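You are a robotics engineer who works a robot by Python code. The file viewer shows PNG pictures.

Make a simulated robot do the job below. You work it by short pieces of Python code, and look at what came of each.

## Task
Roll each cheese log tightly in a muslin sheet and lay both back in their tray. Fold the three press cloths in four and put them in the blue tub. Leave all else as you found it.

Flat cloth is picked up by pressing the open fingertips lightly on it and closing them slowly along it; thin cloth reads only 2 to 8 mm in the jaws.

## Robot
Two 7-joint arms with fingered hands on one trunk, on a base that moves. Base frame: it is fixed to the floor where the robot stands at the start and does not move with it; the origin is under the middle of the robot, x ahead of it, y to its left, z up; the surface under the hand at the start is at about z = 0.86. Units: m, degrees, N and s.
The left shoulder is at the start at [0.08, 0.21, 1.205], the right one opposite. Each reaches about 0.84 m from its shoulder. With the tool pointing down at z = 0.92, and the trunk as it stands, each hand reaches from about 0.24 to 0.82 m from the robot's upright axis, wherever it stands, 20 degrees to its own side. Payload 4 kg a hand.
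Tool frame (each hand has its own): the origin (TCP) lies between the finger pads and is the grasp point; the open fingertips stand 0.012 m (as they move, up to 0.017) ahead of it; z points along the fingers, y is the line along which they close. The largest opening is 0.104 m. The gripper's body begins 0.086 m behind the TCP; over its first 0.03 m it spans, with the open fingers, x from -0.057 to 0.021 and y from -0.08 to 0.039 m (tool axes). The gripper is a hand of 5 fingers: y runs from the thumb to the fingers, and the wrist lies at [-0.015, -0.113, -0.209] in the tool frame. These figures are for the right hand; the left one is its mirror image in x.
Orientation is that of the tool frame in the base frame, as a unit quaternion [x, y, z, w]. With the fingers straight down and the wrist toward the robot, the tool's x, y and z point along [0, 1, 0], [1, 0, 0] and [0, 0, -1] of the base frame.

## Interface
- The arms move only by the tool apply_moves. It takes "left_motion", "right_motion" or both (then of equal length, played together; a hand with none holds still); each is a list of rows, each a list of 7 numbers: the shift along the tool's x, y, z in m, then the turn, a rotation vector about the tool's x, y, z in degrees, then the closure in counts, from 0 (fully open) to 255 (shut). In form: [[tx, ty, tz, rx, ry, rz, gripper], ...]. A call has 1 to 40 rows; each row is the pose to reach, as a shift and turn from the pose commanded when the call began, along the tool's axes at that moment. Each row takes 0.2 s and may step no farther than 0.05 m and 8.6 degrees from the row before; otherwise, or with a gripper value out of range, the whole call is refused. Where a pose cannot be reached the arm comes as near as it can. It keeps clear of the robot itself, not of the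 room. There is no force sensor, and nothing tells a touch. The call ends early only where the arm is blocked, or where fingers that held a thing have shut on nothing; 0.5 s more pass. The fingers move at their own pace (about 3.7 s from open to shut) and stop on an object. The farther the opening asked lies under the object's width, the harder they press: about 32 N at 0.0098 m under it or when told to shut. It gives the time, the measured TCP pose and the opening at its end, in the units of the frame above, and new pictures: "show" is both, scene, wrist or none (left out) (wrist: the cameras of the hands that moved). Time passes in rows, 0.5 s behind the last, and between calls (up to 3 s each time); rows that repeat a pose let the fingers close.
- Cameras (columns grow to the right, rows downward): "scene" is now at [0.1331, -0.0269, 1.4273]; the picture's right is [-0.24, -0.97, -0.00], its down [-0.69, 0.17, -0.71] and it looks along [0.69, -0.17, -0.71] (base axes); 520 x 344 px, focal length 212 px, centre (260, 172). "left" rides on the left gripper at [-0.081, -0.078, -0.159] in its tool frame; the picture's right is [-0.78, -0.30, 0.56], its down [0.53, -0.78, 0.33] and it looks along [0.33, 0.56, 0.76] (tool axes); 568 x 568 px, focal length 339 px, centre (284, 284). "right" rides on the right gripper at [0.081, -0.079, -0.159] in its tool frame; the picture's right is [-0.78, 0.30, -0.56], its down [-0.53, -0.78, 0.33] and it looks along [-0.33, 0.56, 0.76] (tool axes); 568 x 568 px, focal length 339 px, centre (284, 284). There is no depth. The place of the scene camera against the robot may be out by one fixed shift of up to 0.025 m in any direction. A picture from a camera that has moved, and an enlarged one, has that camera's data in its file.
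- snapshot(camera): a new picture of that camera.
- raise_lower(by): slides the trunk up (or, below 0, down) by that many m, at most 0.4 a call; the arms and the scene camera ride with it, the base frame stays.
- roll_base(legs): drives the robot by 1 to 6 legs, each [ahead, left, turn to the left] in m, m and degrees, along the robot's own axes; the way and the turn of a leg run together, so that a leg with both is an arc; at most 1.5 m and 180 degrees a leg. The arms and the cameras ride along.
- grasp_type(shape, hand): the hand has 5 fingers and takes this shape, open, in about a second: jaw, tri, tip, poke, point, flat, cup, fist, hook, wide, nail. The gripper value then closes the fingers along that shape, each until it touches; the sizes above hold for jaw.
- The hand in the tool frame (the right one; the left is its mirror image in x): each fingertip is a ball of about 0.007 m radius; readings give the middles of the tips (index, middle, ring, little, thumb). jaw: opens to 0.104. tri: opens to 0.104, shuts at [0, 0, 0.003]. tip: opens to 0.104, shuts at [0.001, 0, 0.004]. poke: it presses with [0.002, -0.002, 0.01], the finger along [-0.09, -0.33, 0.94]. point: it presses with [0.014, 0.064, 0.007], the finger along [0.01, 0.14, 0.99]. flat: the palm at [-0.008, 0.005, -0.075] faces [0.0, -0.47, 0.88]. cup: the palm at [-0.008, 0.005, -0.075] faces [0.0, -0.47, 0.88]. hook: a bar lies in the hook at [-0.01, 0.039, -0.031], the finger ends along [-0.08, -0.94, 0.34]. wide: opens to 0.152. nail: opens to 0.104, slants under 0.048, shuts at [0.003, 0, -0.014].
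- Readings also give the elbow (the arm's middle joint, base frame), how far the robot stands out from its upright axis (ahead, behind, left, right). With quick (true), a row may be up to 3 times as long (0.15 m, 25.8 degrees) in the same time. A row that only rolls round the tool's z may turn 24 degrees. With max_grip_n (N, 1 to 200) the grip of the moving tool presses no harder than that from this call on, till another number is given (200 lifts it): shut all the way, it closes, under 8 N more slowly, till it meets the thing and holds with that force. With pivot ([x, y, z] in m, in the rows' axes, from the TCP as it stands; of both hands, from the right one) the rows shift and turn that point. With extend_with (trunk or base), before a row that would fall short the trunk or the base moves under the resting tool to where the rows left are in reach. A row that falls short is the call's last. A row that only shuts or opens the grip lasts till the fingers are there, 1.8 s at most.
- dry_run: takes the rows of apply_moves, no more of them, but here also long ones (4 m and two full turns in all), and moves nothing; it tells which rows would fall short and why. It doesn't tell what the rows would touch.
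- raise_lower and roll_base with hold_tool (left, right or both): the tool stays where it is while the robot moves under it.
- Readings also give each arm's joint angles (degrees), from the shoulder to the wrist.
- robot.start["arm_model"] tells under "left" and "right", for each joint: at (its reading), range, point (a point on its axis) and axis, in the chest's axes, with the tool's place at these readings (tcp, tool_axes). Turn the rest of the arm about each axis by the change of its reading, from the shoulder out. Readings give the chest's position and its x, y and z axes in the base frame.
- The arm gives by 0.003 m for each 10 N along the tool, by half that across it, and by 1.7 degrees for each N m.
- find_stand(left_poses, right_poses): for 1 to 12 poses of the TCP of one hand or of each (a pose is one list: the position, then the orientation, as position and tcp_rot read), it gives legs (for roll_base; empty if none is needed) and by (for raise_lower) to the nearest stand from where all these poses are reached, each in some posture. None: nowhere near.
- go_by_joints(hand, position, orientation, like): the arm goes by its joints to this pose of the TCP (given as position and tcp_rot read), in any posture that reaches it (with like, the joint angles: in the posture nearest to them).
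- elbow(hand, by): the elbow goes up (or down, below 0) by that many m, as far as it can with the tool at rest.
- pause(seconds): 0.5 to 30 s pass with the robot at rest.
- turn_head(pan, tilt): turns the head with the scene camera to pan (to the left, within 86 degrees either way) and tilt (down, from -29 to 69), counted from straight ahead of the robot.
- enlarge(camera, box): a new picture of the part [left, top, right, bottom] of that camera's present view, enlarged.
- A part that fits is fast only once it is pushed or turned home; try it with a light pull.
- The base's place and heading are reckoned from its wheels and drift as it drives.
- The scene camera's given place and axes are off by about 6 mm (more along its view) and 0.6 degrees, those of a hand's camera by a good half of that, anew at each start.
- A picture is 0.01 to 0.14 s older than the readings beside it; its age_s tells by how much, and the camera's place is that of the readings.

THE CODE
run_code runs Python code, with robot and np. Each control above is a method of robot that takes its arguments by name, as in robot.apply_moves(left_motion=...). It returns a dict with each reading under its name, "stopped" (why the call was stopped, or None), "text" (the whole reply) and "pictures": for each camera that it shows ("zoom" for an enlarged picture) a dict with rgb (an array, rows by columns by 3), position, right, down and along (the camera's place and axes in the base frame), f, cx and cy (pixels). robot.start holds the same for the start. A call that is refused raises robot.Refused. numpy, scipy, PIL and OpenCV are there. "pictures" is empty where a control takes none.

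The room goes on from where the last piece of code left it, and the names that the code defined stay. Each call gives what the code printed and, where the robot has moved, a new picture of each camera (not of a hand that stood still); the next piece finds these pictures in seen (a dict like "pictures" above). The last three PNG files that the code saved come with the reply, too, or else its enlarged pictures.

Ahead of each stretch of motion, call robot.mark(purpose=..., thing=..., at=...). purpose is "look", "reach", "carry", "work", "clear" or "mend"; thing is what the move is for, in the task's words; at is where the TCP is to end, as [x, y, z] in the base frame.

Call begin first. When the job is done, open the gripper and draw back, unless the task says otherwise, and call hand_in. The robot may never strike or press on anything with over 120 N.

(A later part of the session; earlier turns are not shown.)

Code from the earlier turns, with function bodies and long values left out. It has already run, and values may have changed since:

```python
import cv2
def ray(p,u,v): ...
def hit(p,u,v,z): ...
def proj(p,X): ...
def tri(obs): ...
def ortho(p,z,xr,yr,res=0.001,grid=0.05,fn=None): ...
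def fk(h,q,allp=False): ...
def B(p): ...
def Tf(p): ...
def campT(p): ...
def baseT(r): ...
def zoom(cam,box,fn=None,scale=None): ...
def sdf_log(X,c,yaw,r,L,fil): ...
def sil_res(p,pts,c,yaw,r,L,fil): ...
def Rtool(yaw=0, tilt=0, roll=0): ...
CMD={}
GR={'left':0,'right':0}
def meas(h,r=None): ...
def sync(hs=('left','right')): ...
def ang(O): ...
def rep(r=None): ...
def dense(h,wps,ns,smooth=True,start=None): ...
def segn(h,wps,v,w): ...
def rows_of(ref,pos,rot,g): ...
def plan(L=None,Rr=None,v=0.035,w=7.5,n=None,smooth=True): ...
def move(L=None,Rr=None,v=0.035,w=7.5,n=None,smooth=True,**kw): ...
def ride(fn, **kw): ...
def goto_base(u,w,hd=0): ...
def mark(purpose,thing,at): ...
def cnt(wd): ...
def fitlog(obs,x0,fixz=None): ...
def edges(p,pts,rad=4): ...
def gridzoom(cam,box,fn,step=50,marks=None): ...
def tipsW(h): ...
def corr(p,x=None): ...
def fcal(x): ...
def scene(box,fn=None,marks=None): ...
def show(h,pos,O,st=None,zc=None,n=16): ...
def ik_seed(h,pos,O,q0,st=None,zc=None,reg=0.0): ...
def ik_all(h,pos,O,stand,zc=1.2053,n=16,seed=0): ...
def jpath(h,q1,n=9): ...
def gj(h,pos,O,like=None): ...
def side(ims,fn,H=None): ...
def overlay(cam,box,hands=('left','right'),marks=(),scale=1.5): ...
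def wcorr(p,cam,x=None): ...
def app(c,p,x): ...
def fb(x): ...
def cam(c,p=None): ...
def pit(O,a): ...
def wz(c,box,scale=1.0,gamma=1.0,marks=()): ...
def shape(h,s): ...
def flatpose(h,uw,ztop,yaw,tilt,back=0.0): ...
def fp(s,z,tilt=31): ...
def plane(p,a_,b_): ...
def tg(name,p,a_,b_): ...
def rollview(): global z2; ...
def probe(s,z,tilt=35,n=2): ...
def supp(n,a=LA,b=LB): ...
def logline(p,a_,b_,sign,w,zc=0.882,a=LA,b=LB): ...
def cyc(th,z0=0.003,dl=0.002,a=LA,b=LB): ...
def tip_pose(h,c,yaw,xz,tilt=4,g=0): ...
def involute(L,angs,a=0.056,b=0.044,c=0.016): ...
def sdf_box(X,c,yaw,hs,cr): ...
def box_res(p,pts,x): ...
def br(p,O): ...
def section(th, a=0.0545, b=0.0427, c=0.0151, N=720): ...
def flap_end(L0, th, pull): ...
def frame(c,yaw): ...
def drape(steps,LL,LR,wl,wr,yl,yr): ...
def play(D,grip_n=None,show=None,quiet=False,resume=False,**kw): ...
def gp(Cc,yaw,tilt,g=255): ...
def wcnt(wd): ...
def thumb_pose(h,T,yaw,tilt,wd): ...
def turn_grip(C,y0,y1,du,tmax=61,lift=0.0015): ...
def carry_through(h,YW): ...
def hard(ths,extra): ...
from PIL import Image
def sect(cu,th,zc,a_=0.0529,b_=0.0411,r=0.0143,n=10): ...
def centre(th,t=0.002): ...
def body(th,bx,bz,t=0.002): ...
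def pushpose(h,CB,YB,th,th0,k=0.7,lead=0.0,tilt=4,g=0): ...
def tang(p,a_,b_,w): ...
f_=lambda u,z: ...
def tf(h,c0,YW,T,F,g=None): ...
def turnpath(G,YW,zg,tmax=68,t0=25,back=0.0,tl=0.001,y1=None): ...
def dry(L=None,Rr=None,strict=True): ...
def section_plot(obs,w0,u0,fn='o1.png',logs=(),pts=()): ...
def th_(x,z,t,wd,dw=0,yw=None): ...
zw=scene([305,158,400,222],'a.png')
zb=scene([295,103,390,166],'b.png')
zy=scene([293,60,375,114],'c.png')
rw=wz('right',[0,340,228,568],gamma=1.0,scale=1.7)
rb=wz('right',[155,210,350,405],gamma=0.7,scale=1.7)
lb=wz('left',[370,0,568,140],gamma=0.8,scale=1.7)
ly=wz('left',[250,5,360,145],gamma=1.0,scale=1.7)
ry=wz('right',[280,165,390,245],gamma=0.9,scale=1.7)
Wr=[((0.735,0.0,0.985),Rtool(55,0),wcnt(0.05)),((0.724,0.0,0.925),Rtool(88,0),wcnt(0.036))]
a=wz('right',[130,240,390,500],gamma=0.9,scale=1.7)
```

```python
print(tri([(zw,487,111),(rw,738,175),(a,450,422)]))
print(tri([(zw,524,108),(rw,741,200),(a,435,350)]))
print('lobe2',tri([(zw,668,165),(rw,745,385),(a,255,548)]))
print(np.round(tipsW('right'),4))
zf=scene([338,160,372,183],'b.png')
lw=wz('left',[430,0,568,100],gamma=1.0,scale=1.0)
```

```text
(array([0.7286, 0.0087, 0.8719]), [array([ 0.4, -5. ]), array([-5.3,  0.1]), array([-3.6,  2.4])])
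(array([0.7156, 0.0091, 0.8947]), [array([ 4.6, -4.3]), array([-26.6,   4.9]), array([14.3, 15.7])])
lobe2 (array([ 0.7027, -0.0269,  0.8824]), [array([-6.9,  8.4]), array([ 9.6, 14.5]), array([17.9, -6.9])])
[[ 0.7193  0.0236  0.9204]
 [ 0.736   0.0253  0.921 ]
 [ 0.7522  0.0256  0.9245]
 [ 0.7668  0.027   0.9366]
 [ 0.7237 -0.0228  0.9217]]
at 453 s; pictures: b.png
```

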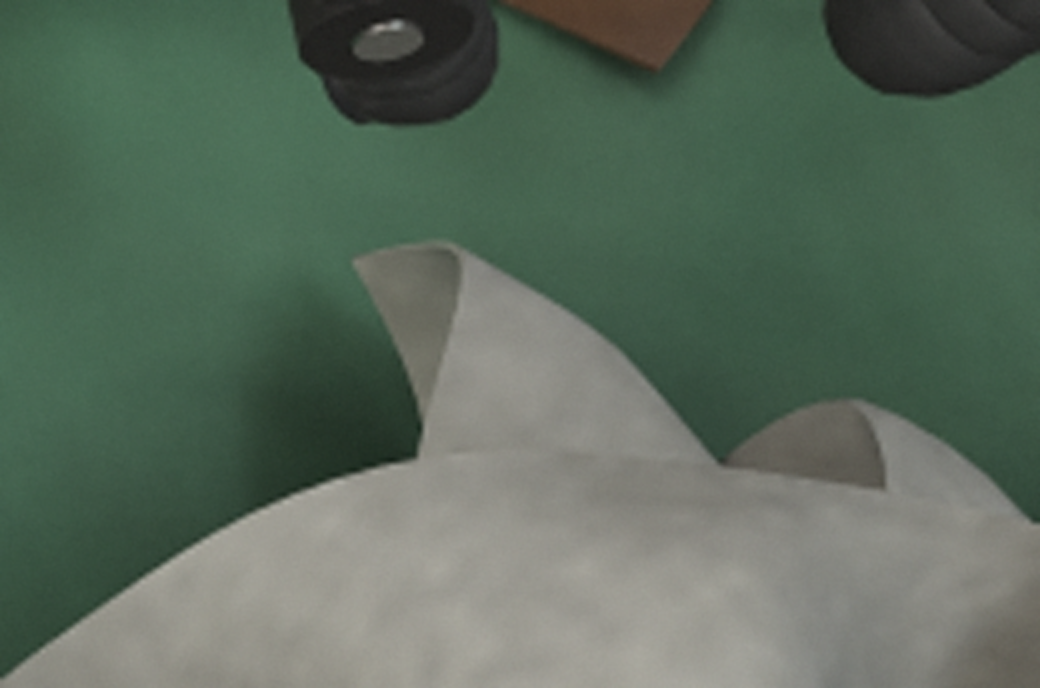

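```python
OR=Rtool(88,0); pW=np.array([0.7165,0.003,0.8750])
move(Rr=[(pW+[0.003,0,0.02],OR,wcnt(0.033)),(pW,OR,wcnt(0.031))],n=[2,2],quiet=True)
move(Rr=[(pW,OR,255)],n=[6],grip_n=20,resume=True)
a=wz('right',[200,250,380,430],gamma=0.9,scale=1.2); Image.fromarray(a['rgb']).save('a.png')
```

```text
t=457.4 stopped: None base [0.3012 0.2609 1.    ] chest z 1.207
  left [0.7995 0.4314 1.0202] ytr [-45.    3.8   0.1] err mm [-0.5  1.4  0.2] w 0.0655 elbow [0.52 0.71 1.08] q [ 54  67 -66 102  75 -76  -8]
  right [0.7164 0.003  0.875 ] ytr [88.1 -0.2  0.1] err mm [-0.1  0.   0. ] w 0.0073 elbow [ 0.44 -0.21  1.08] q [ 74  65 -90  90 100 -78 -75]
at 458 s; pictures: scene, right, a.png
```

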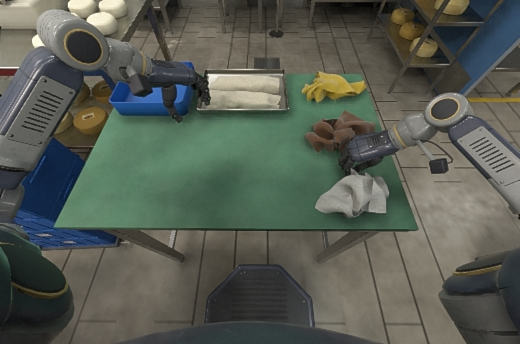

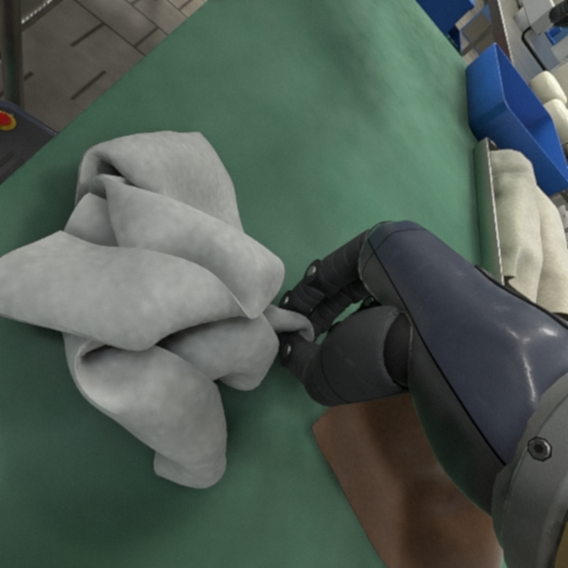

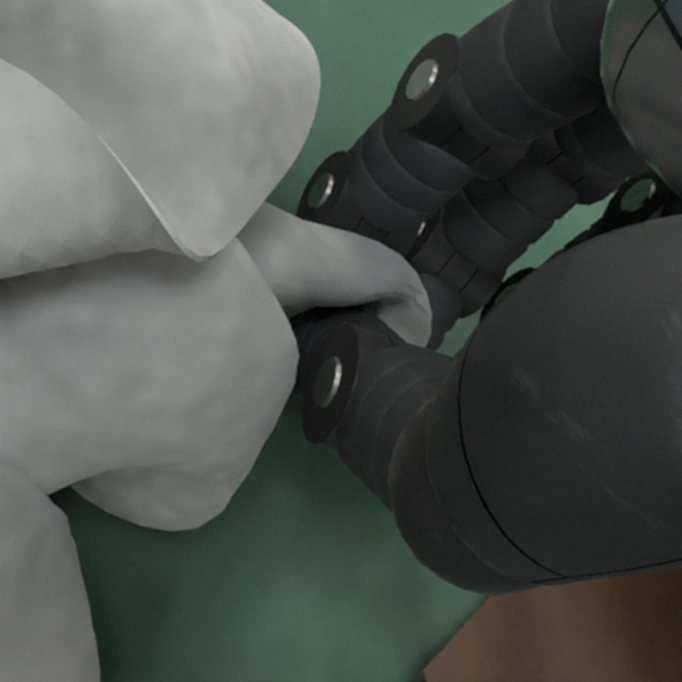

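```python
Wr=[((0.715,0.015,0.925),Rtool(86,0),255),((0.705,0.08,1.06),Rtool(72,5),255),((0.72,0.17,1.22),Rtool(50,15),255),((0.735,0.21,1.29),Rtool(40,22),255)]
dry(Rr=Wr)
mark('carry','the white press cloth',Wr[-1][0])
move(Rr=Wr,n=[3,5,5,4],grip_n=25,resume=True)
```

```text
every row is in reach
t=462.9 stopped: None base [0.3012 0.2609 1.    ] chest z 1.206
  left [0.7995 0.4319 1.0201] ytr [-45.    3.8   0.1] err mm [-0.5  1.9  0.1] w 0.0655 elbow [0.52 0.71 1.08] q [ 55  67 -66 102  76 -76  -7]
  right [0.7345 0.2097 1.2895] ytr [40.1 22.1  0.1] err mm [-0.5 -0.3 -0.5] w 0.0015 elbow [ 0.59 -0.16  1.26] q [ 43 102 -40 108  87 -82  33]
at 463 s; pictures: scene, right
```

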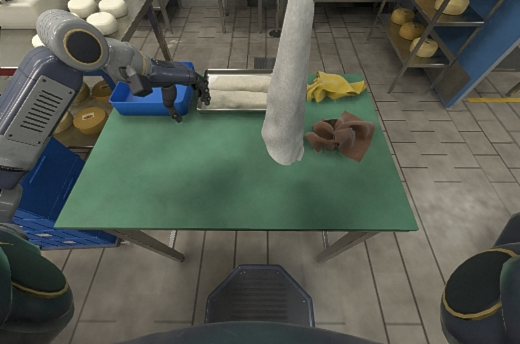

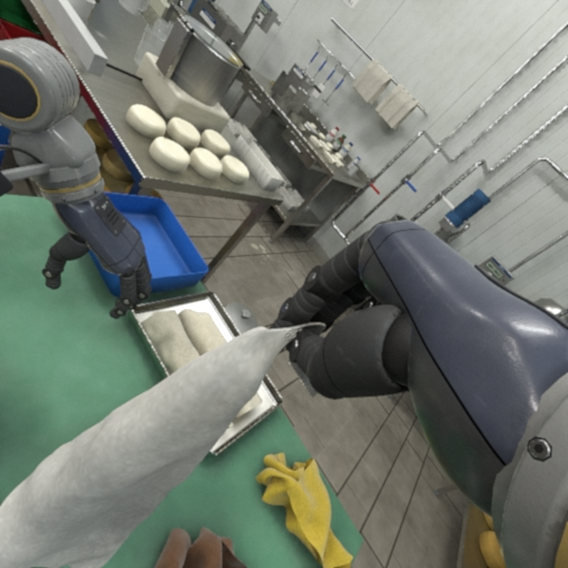

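```python
for c_ in ('scene','left','right'): seen[c_]=robot.snapshot(camera=c_)['pictures'][c_]
zs=scene([190,0,400,175],'a.png')
Image.fromarray(cv2.resize(seen['left']['rgb'],None,fx=1.7,fy=1.7,interpolation=cv2.INTER_CUBIC)).save('b.png')
```

```text
at 466 s; pictures: a.png, b.png
```

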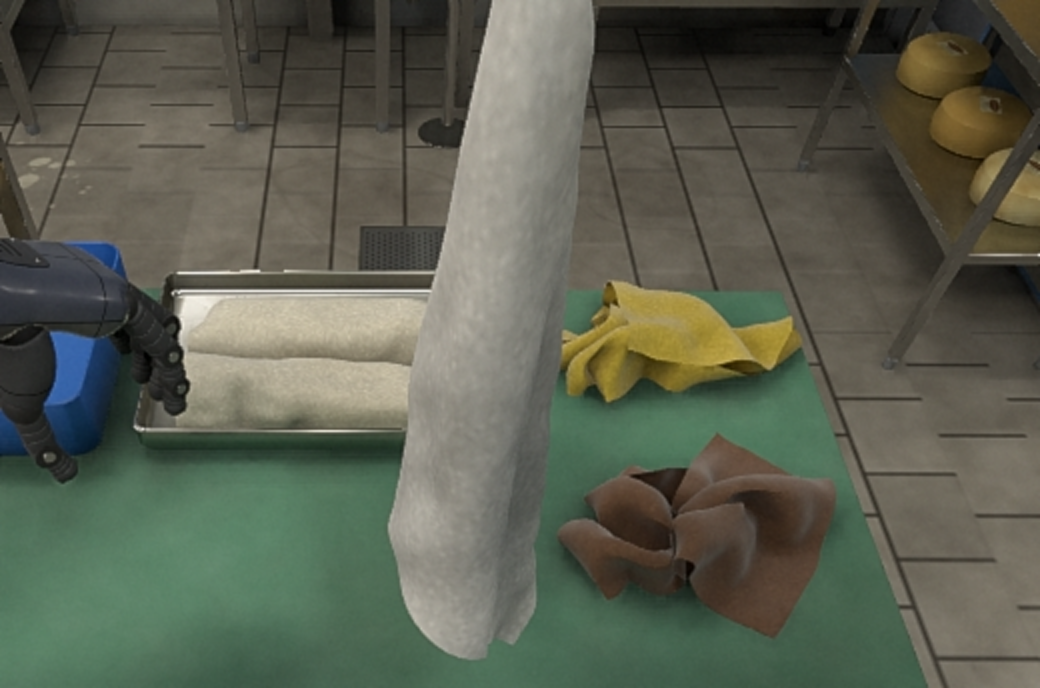

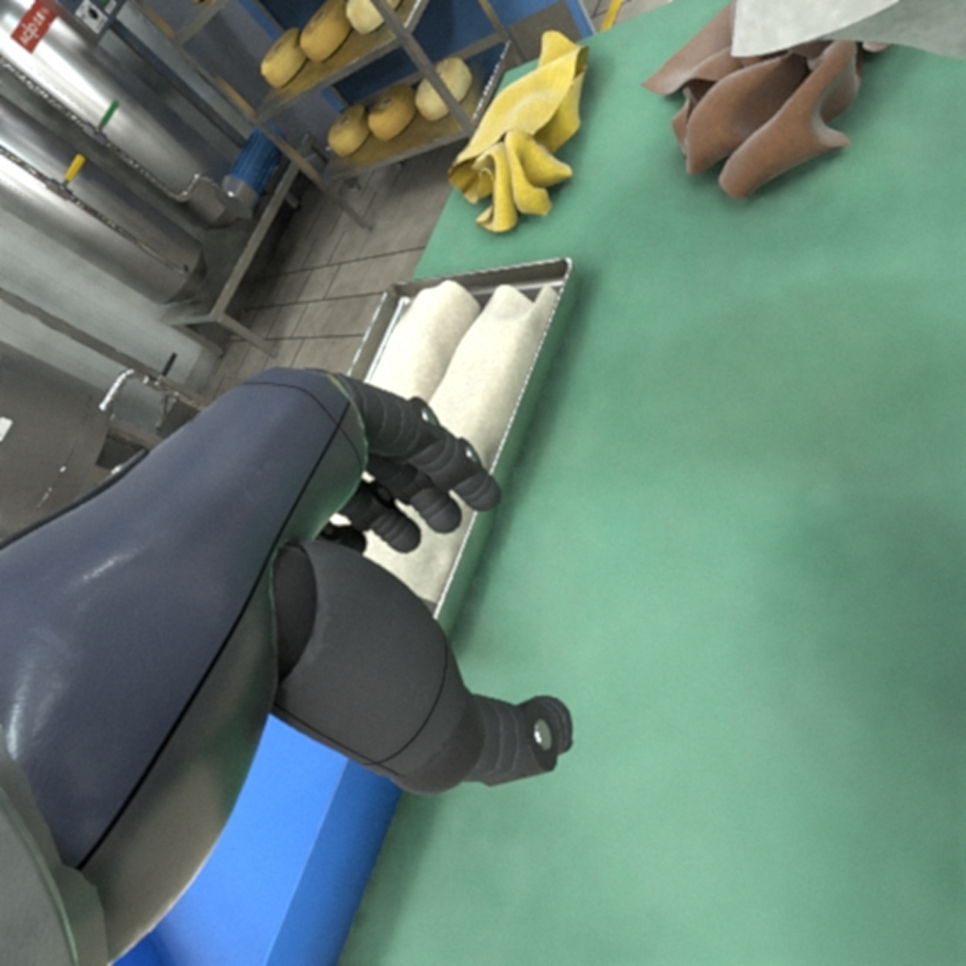

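```python
pl=cam('left'); o,d=ray(pl,732/1.7,55/1.7); print(o,d,[ (o+d*t).round(3) for t in (0.18,0.22,0.26,0.30)])
Wl=[((0.80,0.41,1.035),Rtool(-70,20),wcnt(0.06)),((0.79,0.385,1.05),Rtool(-88,40),wcnt(0.055))]
dry(L=Wl)
mark('reach','a side corner of the white press cloth',(0.76,0.25,1.02))
move(L=Wl,n=[4,4])
Image.fromarray(cv2.resize(seen['left']['rgb'],None,fx=1.7,fy=1.7,interpolation=cv2.INTER_CUBIC)).save('b.png') if False else None
```

```text
[0.6861 0.4366 1.1703] [ 0.3517 -0.778  -0.5206] [array([0.749, 0.297, 1.077]), array([0.763, 0.265, 1.056]), array([0.778, 0.234, 1.035]), array([0.792, 0.203, 1.014])]
every row is in reach
t=468.2 stopped: None base [0.3012 0.2609 0.9   ] chest z 1.205
  left [0.7897 0.3856 1.0503] ytr [-87.9  40.    0.1] err mm [-0.3  0.6  0.3] w 0.0553 elbow [0.52 0.65 1.02] q [ 47  54 -51  77 117 -86 -68]
  right [0.7345 0.2097 1.2895] ytr [40.1 22.1  0.1] err mm [-0.5 -0.3 -0.5] w 0.0015 elbow [ 0.59 -0.16  1.25] q [ 43 103 -40 108  87 -82  32]
at 468 s; pictures: scene, left
```

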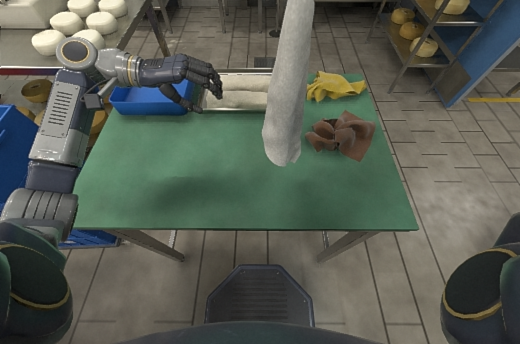

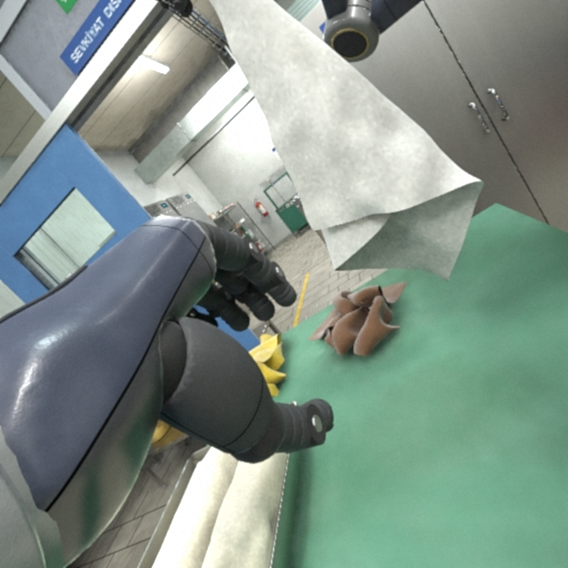

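```python
print(CMD,GR)
rep()
```

```text
{'left': (array([0.79 , 0.385, 1.05 ]), array([[ 0.9994,  0.0267,  0.0224],
       [ 0.0349, -0.7656, -0.6424],
       [ 0.    ,  0.6428, -0.766 ]])), 'right': (array([0.735, 0.21 , 1.29 ]), array([[-0.6428,  0.7103,  0.287 ],
       [ 0.766 ,  0.596 ,  0.2408],
       [-0.    ,  0.3746, -0.9272]]))} {'left': 121, 'right': 255}
t=468.2 stopped: None base [0.3012 0.2609 0.9   ] chest z 1.205
  left [0.7897 0.3856 1.0503] ytr [-87.9  40.    0.1] err mm [-0.3  0.6  0.3] w 0.0553 elbow [0.52 0.65 1.02] q [ 47  54 -51  77 117 -86 -68]
  right [0.7345 0.2097 1.2895] ytr [40.1 22.1  0.1] err mm [-0.5 -0.3 -0.5] w 0.0015 elbow [ 0.59 -0.16  1.25] q [ 43 103 -40 108  87 -82  32]
at 468 s; pictures: none, as the robot has not moved
```

```python
S0=scene([0,0,520,344],'a.png')
L0=wz('left',[0,0,568,568],1.7,1.0); R0=wz('right',[0,0,568,568],1.7,1.0)
Image.fromarray(L0['rgb']).save('b.png'); Image.fromarray(R0['rgb']).save('c.png')
print(L0['position'],R0['position'],S0['position'])
```

```text
[0.7076 0.5386 1.1218] [0.5778 0.1871 1.4058] [0.4124 0.2617 1.3926]
at 468 s; pictures: a.png, b.png, c.png
```

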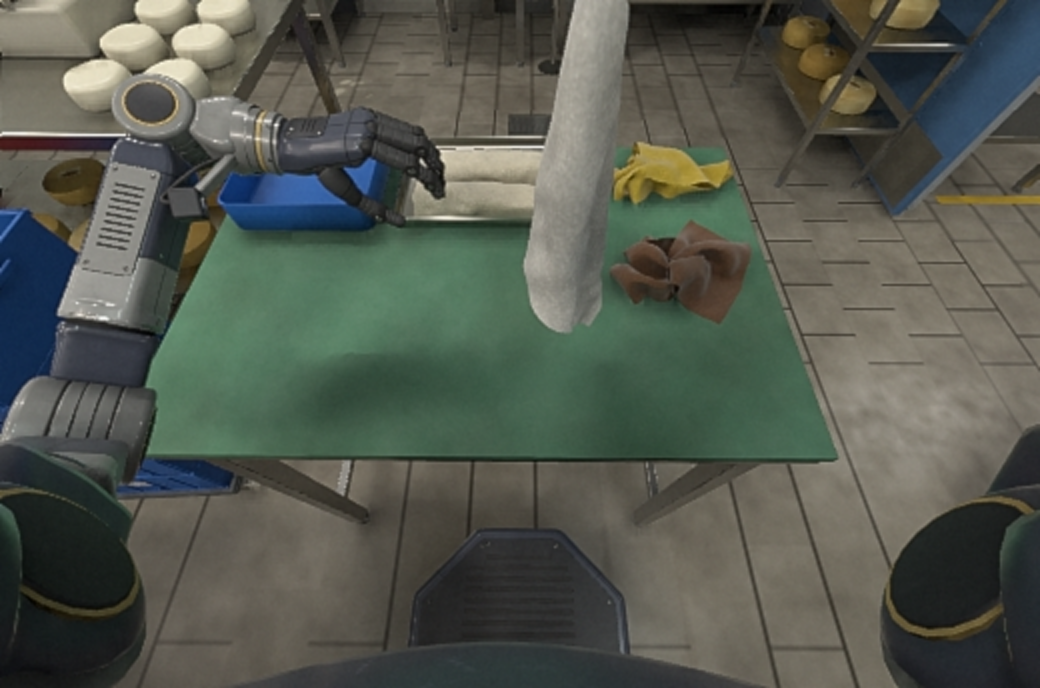

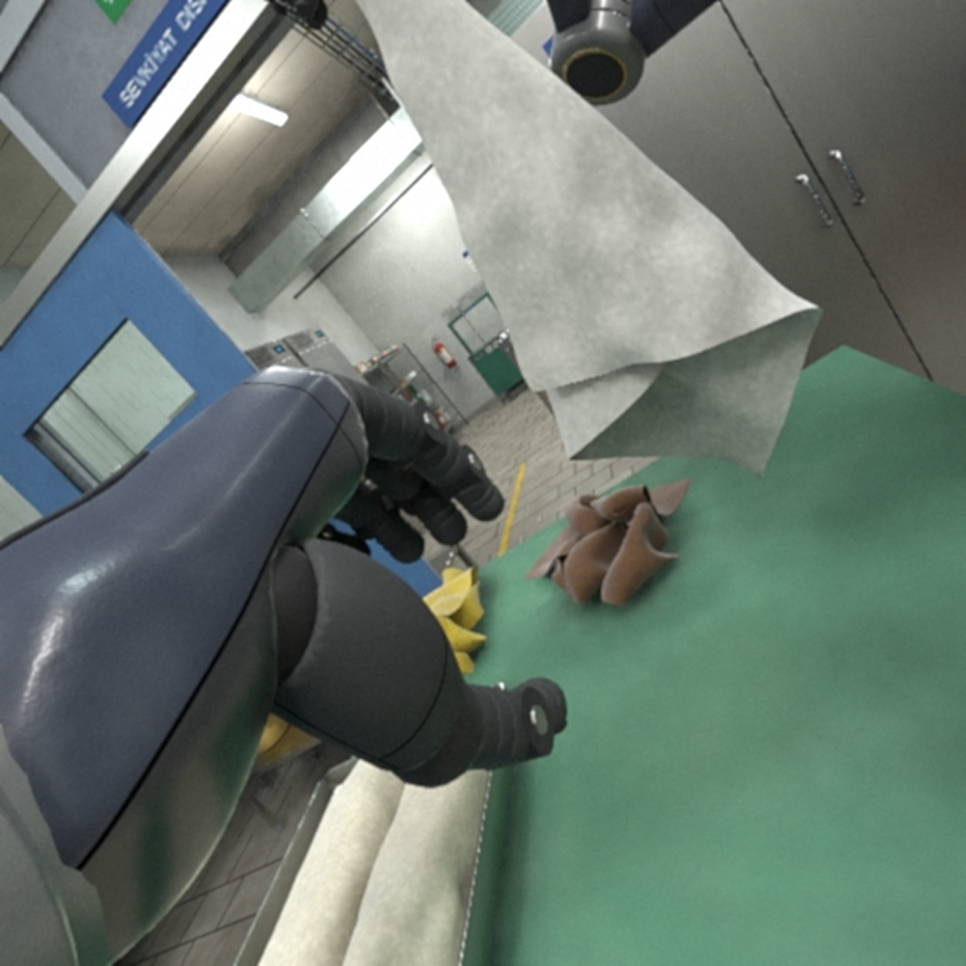

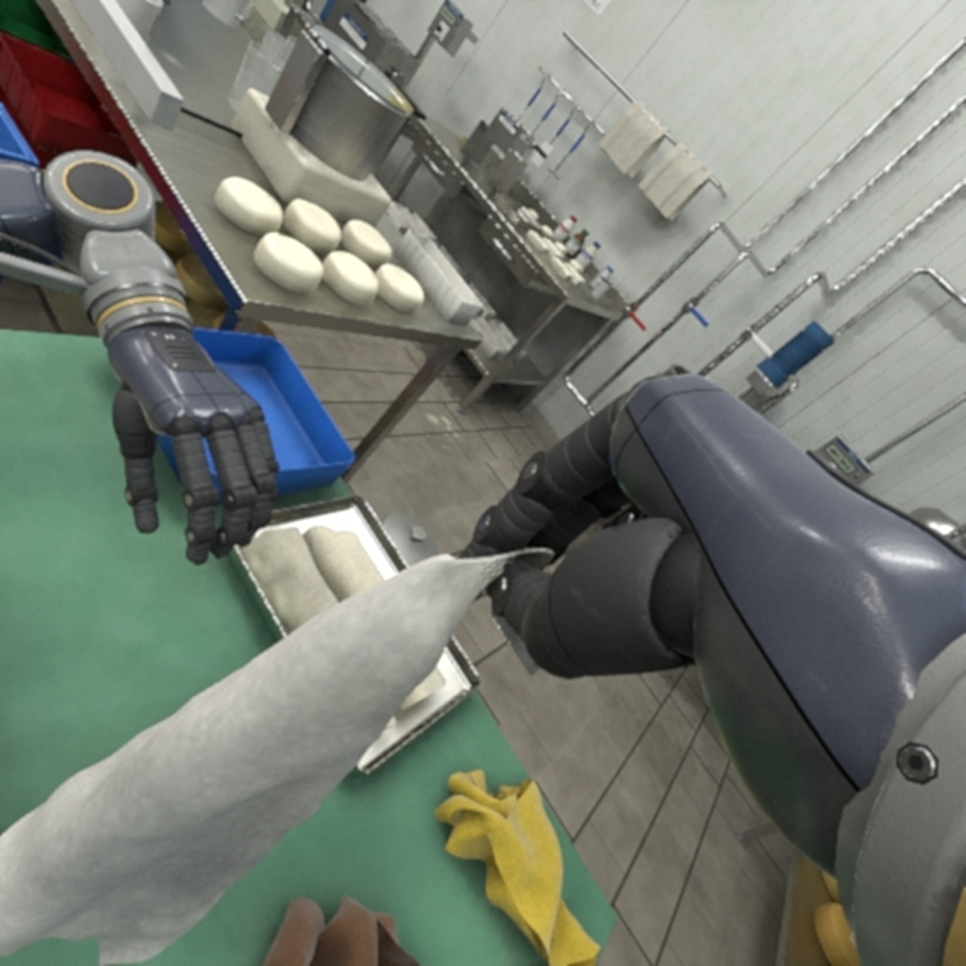

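```python
Lz=wz('left',[270,130,500,360],1.6,1.0); Image.fromarray(Lz['rgb']).save('a.png')
print(Lz['rgb'].shape, pl['rgb'].shape, pl['position'], pl['f'])
Image.fromarray(cv2.resize(pl['rgb'],None,fx=1.7,fy=1.7,interpolation=cv2.INTER_CUBIC)).save('b.png')
Sz=scene([230,60,350,180],'c.png')
```

```text
(909, 909, 3) (568, 568, 3) [0.6861 0.4366 1.1703] 339.4
at 468 s; pictures: a.png, b.png, c.png
```

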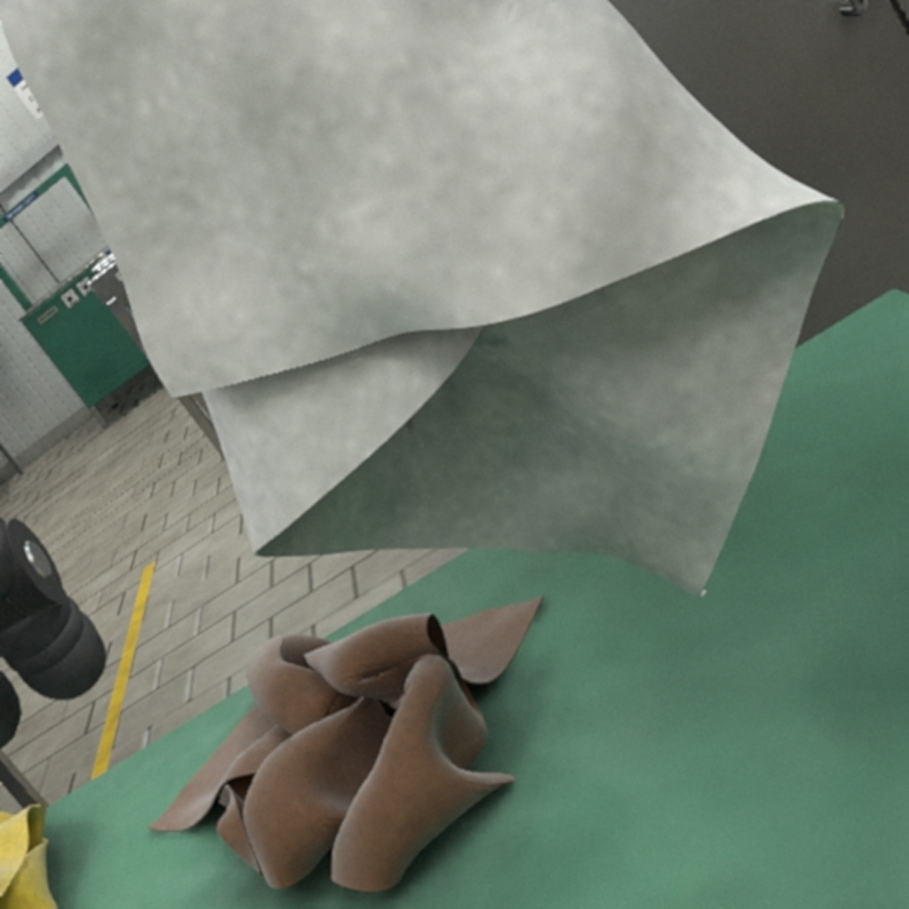

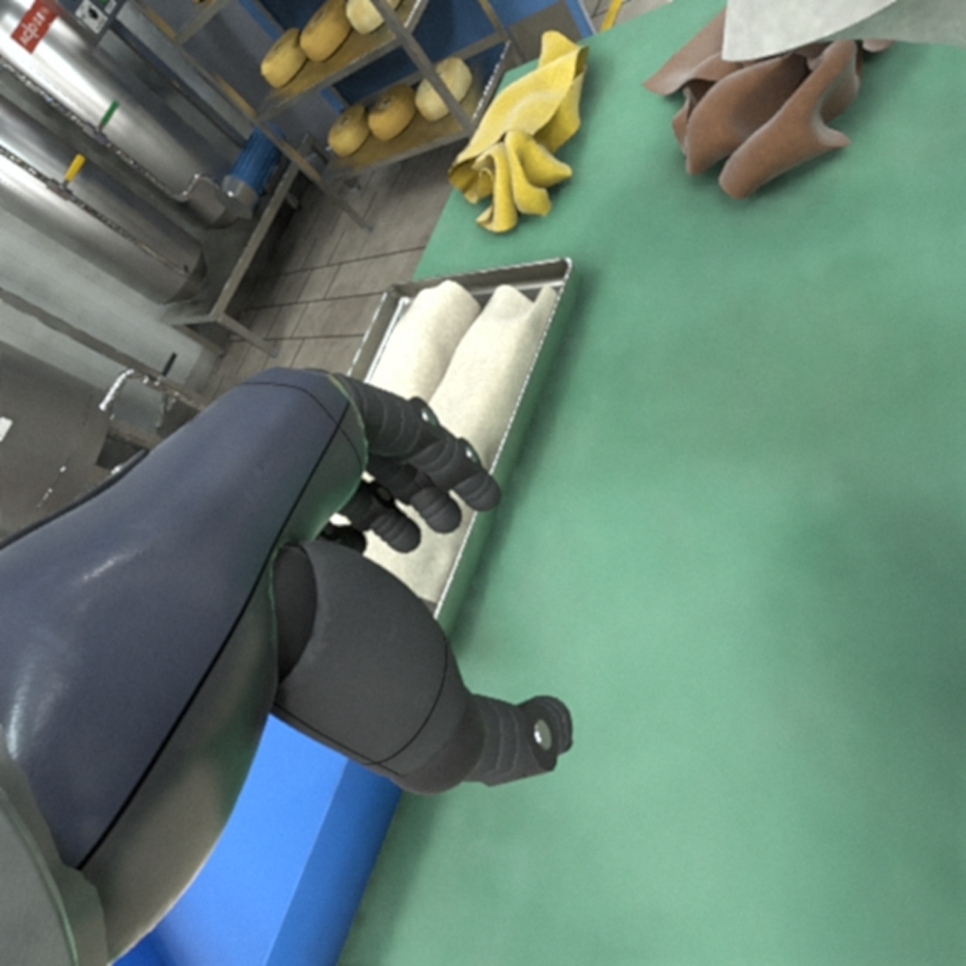

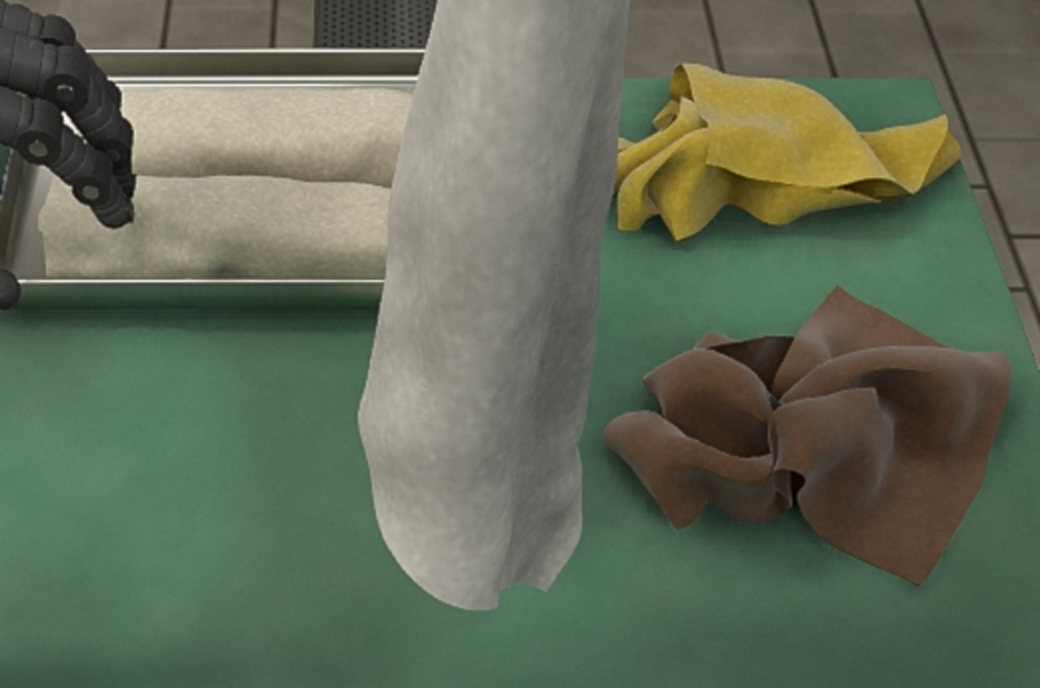

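```python
print('fold/corner2',tri([(Lz,258,553),(pl,724/1.7,57/1.7)]))
print('low tip',tri([(Lz,705,595),(Sz,545,590)]))
print('low tip b',tri([(Lz,705,595),(Sz,497,605)]))
print('fold end',tri([(Lz,843,208),(Sz,480,608)]))
o,d=ray(Lz,172,397); P=CMD['right'][0]
for w_ in np.arange(0.30,0.19,-0.01):
    X=o+d*(w_-o[1])/d[1]; print(np.round(X,3),'dist',round(np.linalg.norm(X-P),3),'scene px',np.round(proj(Sz,X)),'right px',np.round(proj(R0,X)),'pl',np.round(proj(pl,X)*1.7))
```

```text
fold/corner2 (array([0.7857, 0.2197, 1.0246]), [array([-6. ,  0.4]), array([2.4, 0.4])])
low tip (array([0.703 , 0.1777, 0.9329]), [array([-4.7, -0.6]), array([-0.9,  2.5])])
low tip b (array([0.6981, 0.198 , 0.9391]), [array([22.5,  2.1]), array([  3.7, -11.4])])
fold end (array([0.6393, 0.2178, 1.0192]), [array([-10.8,   0.1]), array([-2.1,  5.2])])
[0.76  0.3   1.082] dist 0.228 scene px [255. 235.] right px [203. 628.] pl [675.  59.]
[0.763 0.29  1.081] dist 0.226 scene px [283. 235.] right px [213. 643.] pl [681.  38.]
[0.765 0.28  1.079] dist 0.224 scene px [311. 234.] right px [222. 657.] pl [687.  17.]
[0.767 0.27  1.077] dist 0.223 scene px [338. 234.] right px [232. 672.] pl [692.  -2.]
[0.769 0.26  1.076] dist 0.223 scene px [365. 234.] right px [242. 687.] pl [697. -20.]
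[0.771 0.25  1.074] dist 0.223 scene px [392. 233.] right px [251. 701.] pl [702. -38.]
[0.774 0.24  1.072] dist 0.223 scene px [418. 233.] right px [261. 716.] pl [706. -54.]
[0.776 0.23  1.071] dist 0.224 scene px [445. 233.] right px [270. 731.] pl [711. -69.]
[0.778 0.22  1.069] dist 0.225 scene px [470. 232.] right px [280. 746.] pl [715. -84.]
[0.78  0.21  1.067] dist 0.227 scene px [496. 232.] right px [290. 760.] pl [718. -97.]
[0.783 0.2   1.066] dist 0.229 scene px [521. 232.] right px [299. 775.] pl [ 722. -111.]
at 468 s; pictures: none, as the robot has not moved
```

```python
OL=Rtool(-28,0,-70); print(np.round(OL,2))
Cc=np.array([0.728,0.258,1.072])
pre=Cc-0.085*OL[:,2]
OR=Rtool(102,22)
show('left',pre,OL); show('left',Cc+0.012*OL[:,2],OL); show('right',np.array([0.735,0.21,1.29]),OR)
try: dry(L=[(pre,OL,wcnt(0.035))],Rr=[(np.array([0.735,0.21,1.29]),OR,255)])
except Exception as e: print(e)
Rz_=wz('right',[200,270,380,450],1.6); Image.fromarray(Rz_['rgb']).save('a.png')
```

```text
[[ 0.16  0.88 -0.44]
 [ 0.3  -0.47 -0.83]
 [-0.94  0.   -0.34]]
left [0.7655 0.3285 1.1011] 16
    [   8.   38.    5.   90.   76. -103.   24.] [0.54 0.5  0.96]
    [ 32.  42. -29.  90.  92. -88.  26.] [0.53 0.58 0.97]
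    [ 36.  43. -35.  90.  95. -85.  25.] [0.52 0.6  0.98]
    [ 54.  62. -70.  90. 121. -63.  18.] [0.51 0.7  1.06]
left [0.7227 0.248  1.0679] 16
    [ -2.  26.   2. 101.  71. -93.  26.] [0.49 0.47 0.93]
    [ 28.  31. -36. 101.  83. -79.  29.] [0.49 0.55 0.94]
    [ 34.  34. -46. 101.  87. -74.  30.] [0.49 0.58 0.95]
    [ 48.  48. -70. 101. 101. -57.  28.] [0.5  0.65 1.  ]
right [0.735 0.21  1.29 ] 16
    [ 41. 110. -65.  70. 153. -86. -52.] [ 0.59 -0.14  1.3 ]
    [  26.   93.  -35.   70.  121. -101.  -36.] [ 0.65 -0.09  1.2 ]
    [  22.   90.  -28.   70.  114. -106.  -34.] [ 0.66 -0.06  1.19]
    [  13.   86.  -14.   70.  102. -115.  -31.] [ 0.67 -0.01  1.17]
every row is in reach
at 468 s; pictures: scene, a.png
```

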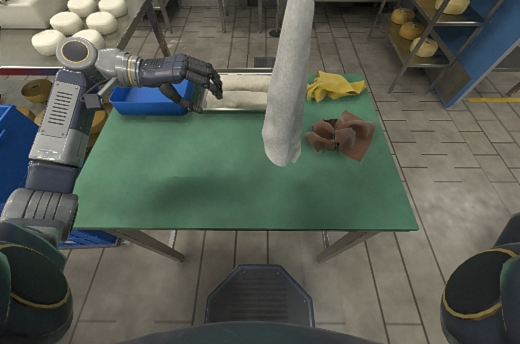

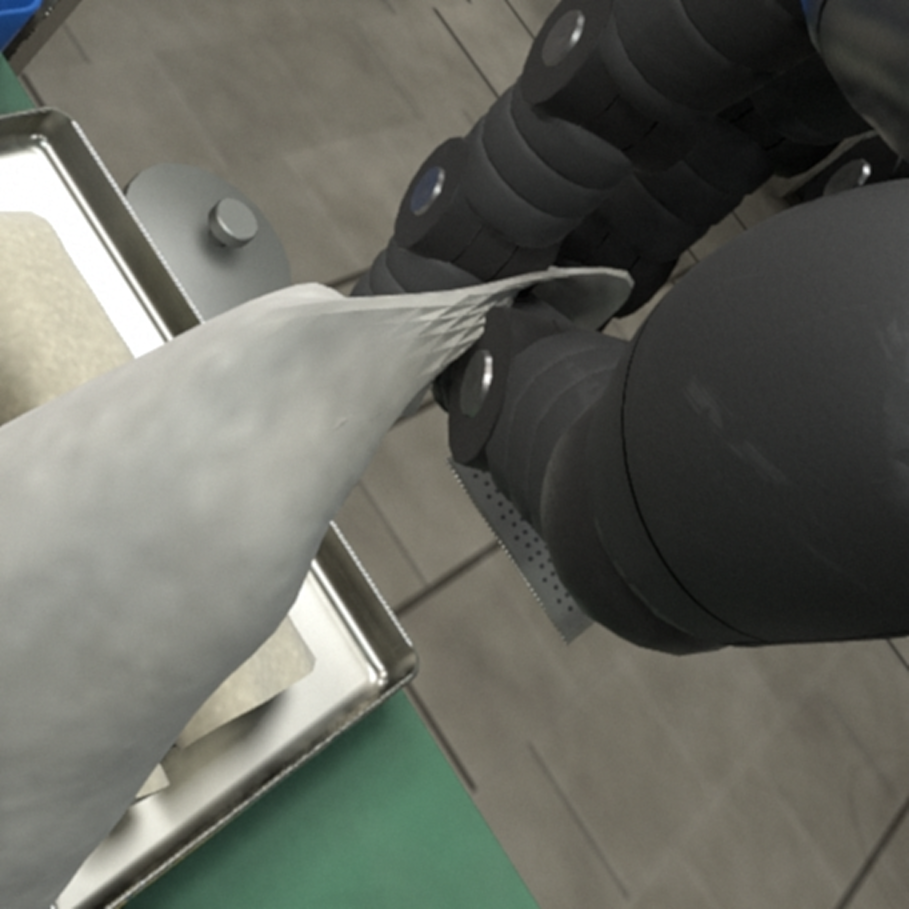

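```python
mark('reach','white press cloth (second corner)',Cc)
move(L=[(pre,OL,wcnt(0.035))],Rr=[(np.array([0.735,0.21,1.29]),OR,255)],n=[12])
S1=scene([200,40,350,190],'a.png'); L1=wz('left',[0,0,568,568],1.6); Image.fromarray(L1['rgb']).save('b.png')
```

```text
t=471.1 stopped: None base [0.3012 0.2609 1.    ] chest z 1.206
  left [0.7657 0.3291 1.1012] ytr [-27.9   0.  -69.9] err mm [0.2 0.5 0.1] w 0.0354 elbow [0.51 0.68 1.04] q [ 53  58 -65  91 116 -67  20]
  right [0.7352 0.21   1.2896] ytr [102.2  22.1  -0.2] err mm [ 0.2 -0.  -0.4] w 0.0014 elbow [ 0.65 -0.08  1.2 ] q [  25   92  -33   71  119 -102  -35]
at 472 s; pictures: scene, right, left, a.png, b.png
```

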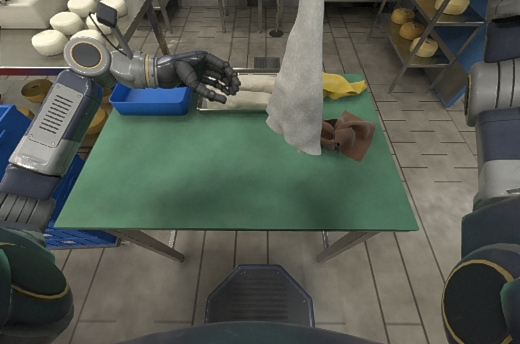

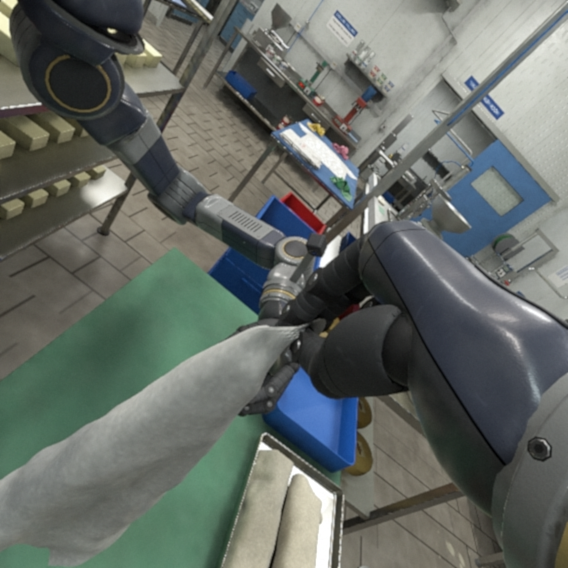

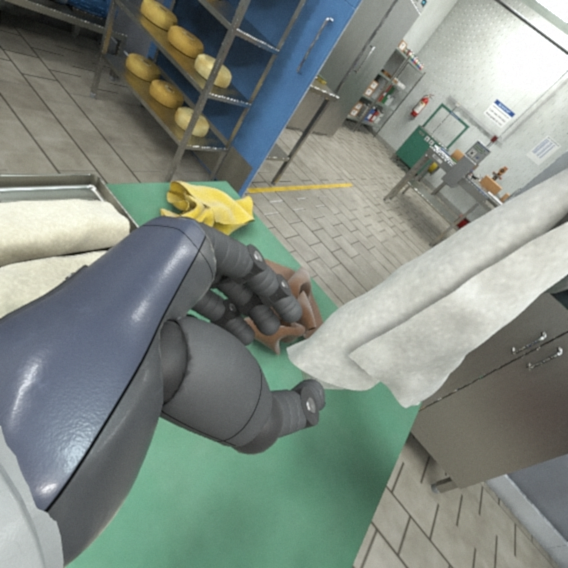

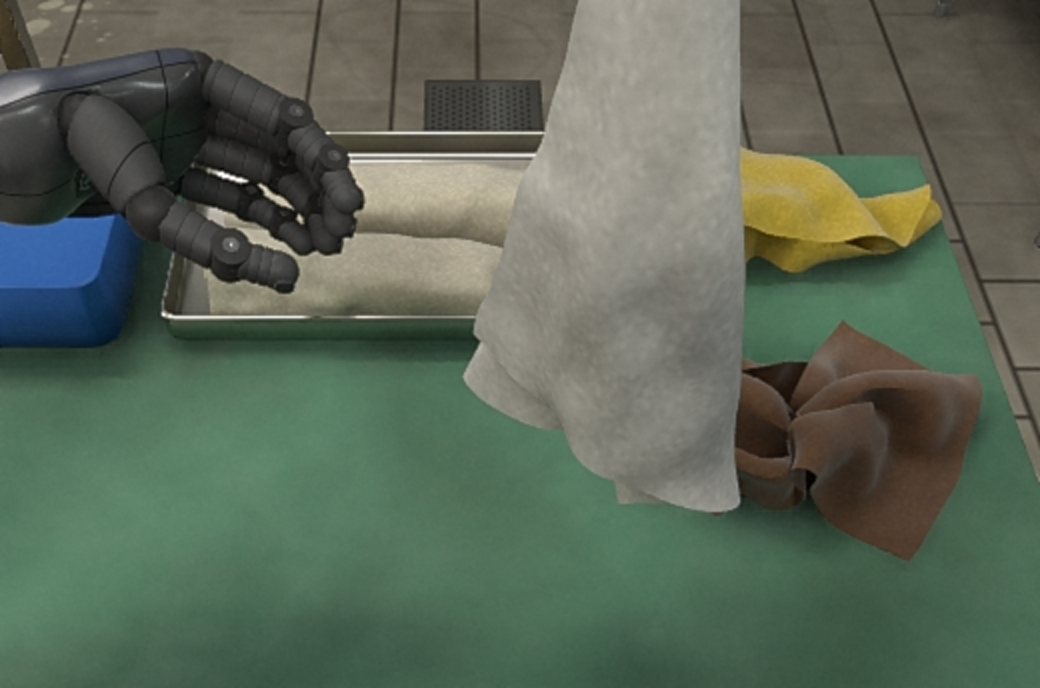

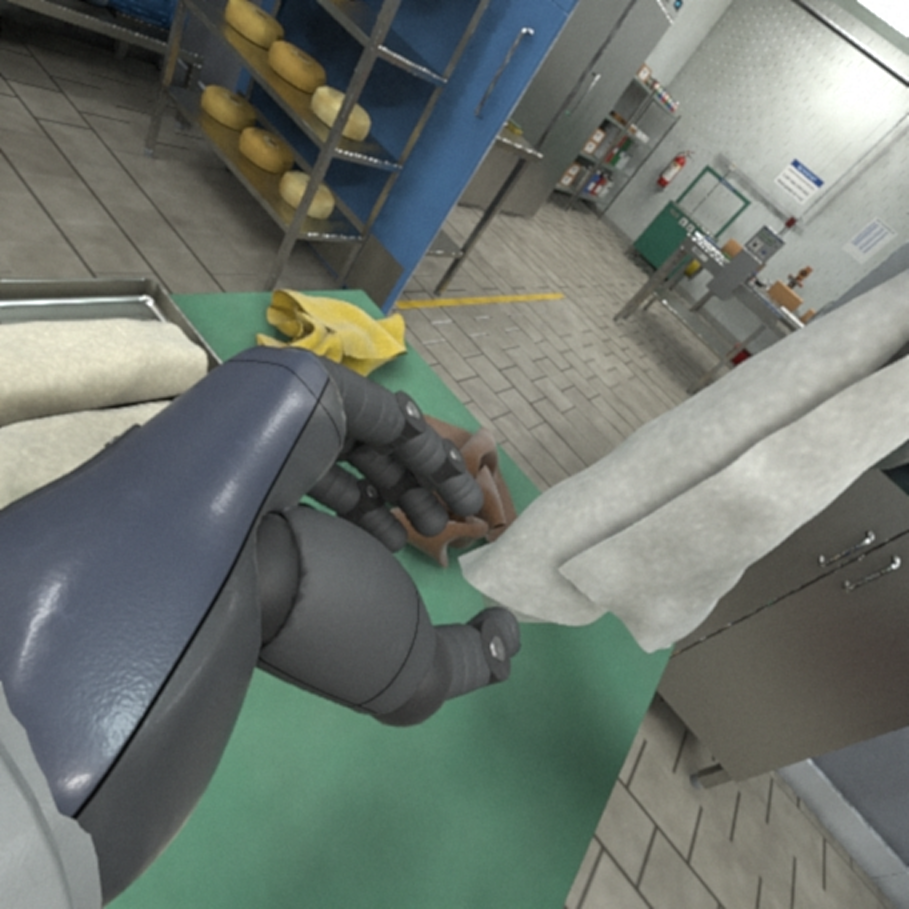

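```python
L1z=wz('left',[270,250,470,450],1.6,1.3); S1z=scene([250,80,310,140])
Image.fromarray(L1z['rgb']).save('a.png'); Image.fromarray(S1z['rgb']).save('b.png')
print(L1z['position'])
```

```text
[0.7565 0.4692 1.2257]
at 473 s; pictures: a.png, b.png
```

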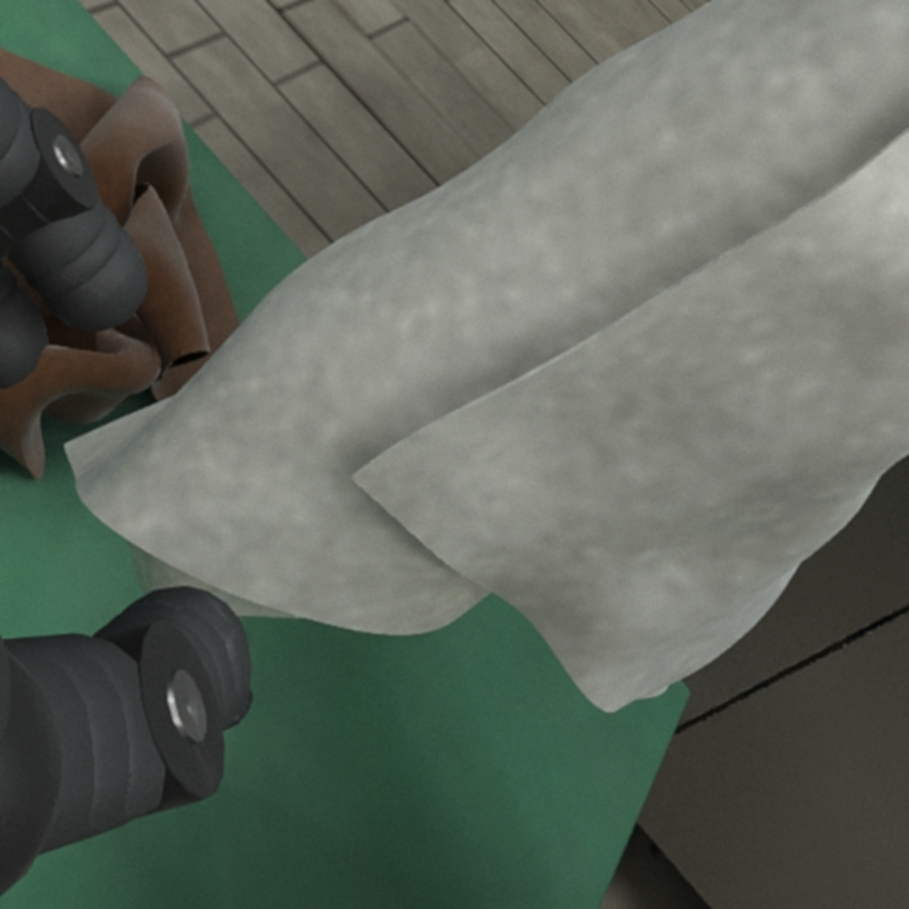

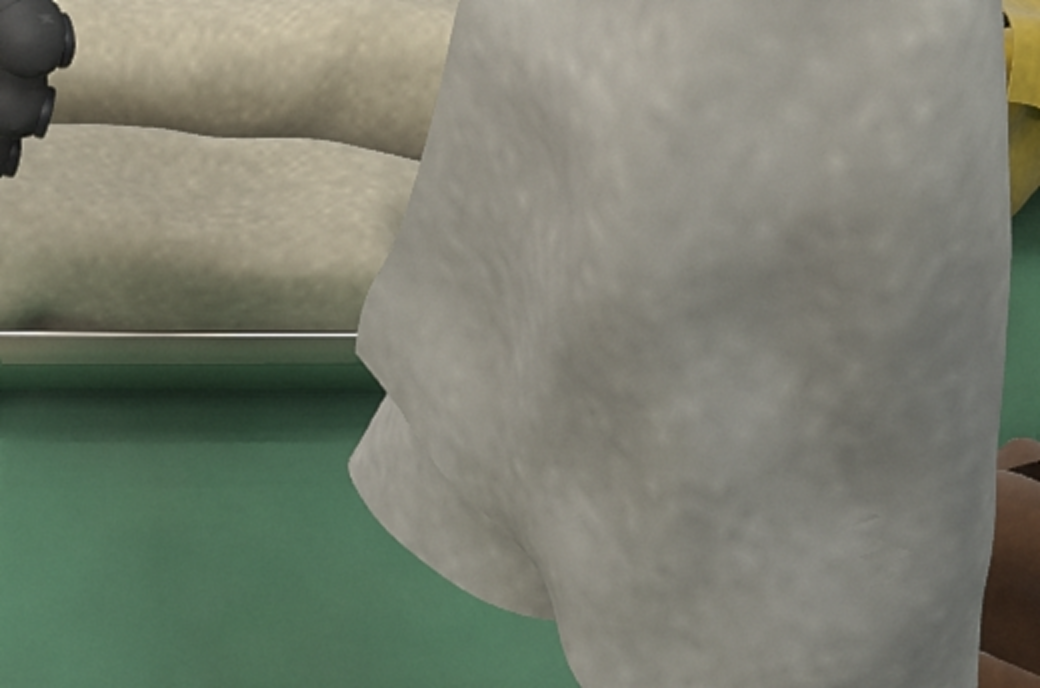

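```python
A1=tri([(L1z,353,478),(S1z,356,350)]); print('near corner',A1)
print('far corner',tri([(L1z,65,444),(S1z,348,465)]), tri([(L1z,78,490),(S1z,348,465)]))
def curve_tri(pa,ptsA,pb,ptsB):
    # for each point on curve in A, find best match along polyline in B
    ptsB=np.array(ptsB,float); s=np.r_[0,np.cumsum(np.linalg.norm(np.diff(ptsB,axis=0),axis=1))]; ss=np.linspace(0,s[-1],300)
    Q=np.stack([np.interp(ss,s,ptsB[:,i]) for i in range(2)],1); out=[]
    for a in ptsA:
        best=min(((sum(np.linalg.norm(e) for e in r[1]),r[0],q) for q in Q for r in [tri([(pa,*a),(pb,*q)])]),key=lambda t:t[0])
        print(a,np.round(best[1],4),'err',round(best[0],1),np.round(best[2])); out.append(best[1])
    return out
print('top edge'); curve_tri(L1z,[(430,425),(550,358),(700,268),(850,175)],S1z,[(356,350),(362,305),(385,265),(420,160),(455,0)])
print('side edge'); curve_tri(L1z,[(400,520),(450,565),(492,594)],S1z,[(356,350),(386,392),(430,450),(500,520),(545,580),(560,640)])
print('2nd layer hem'); curve_tri(L1z,[(120,535),(200,580),(300,615),(420,633)],S1z,[(348,465),(375,520),(430,565),(490,600),(555,620)])
```

```text
near corner (array([0.7404, 0.2551, 1.0751]), [array([ 2. , -9.1]), array([-4.4,  7.5])])
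far corner (array([0.7729, 0.2519, 1.0199]), [array([-5.7, 27.1]), array([ 12.8, -22.2])]) (array([0.767 , 0.2539, 1.0212]), [array([-1.5,  6.8]), array([ 3.3, -5.4])])
top edge
(430, 425) [0.7386 0.2531 1.0903] err 0.2 [365. 300.]
(550, 358) [0.7354 0.2477 1.1113] err 0.6 [401. 217.]
(700, 268) [0.7325 0.2437 1.1371] err 0.3 [433.  99.]
(850, 175) [0.7294 0.2412 1.1594] err 25.9 [455.   0.]
side edge
(400, 520) [0.728  0.2409 1.0654] err 0.2 [428. 448.]
(450, 565) [0.7144 0.2248 1.0561] err 0.2 [516. 541.]
(492, 594) [0.7051 0.2196 1.0555] err 0.2 [546. 583.]
2nd layer hem
(120, 535) [0.7565 0.2139 0.9863] err 0.1 [533. 613.]
(200, 580) [0.7406 0.2386 1.0191] err 5.5 [429. 564.]
(300, 615) [0.7254 0.24   1.0351] err 15.3 [430. 565.]
(420, 633) [0.7107 0.2404 1.053 ] err 4.4 [430. 565.]
at 473 s; pictures: none, as the robot has not moved
```

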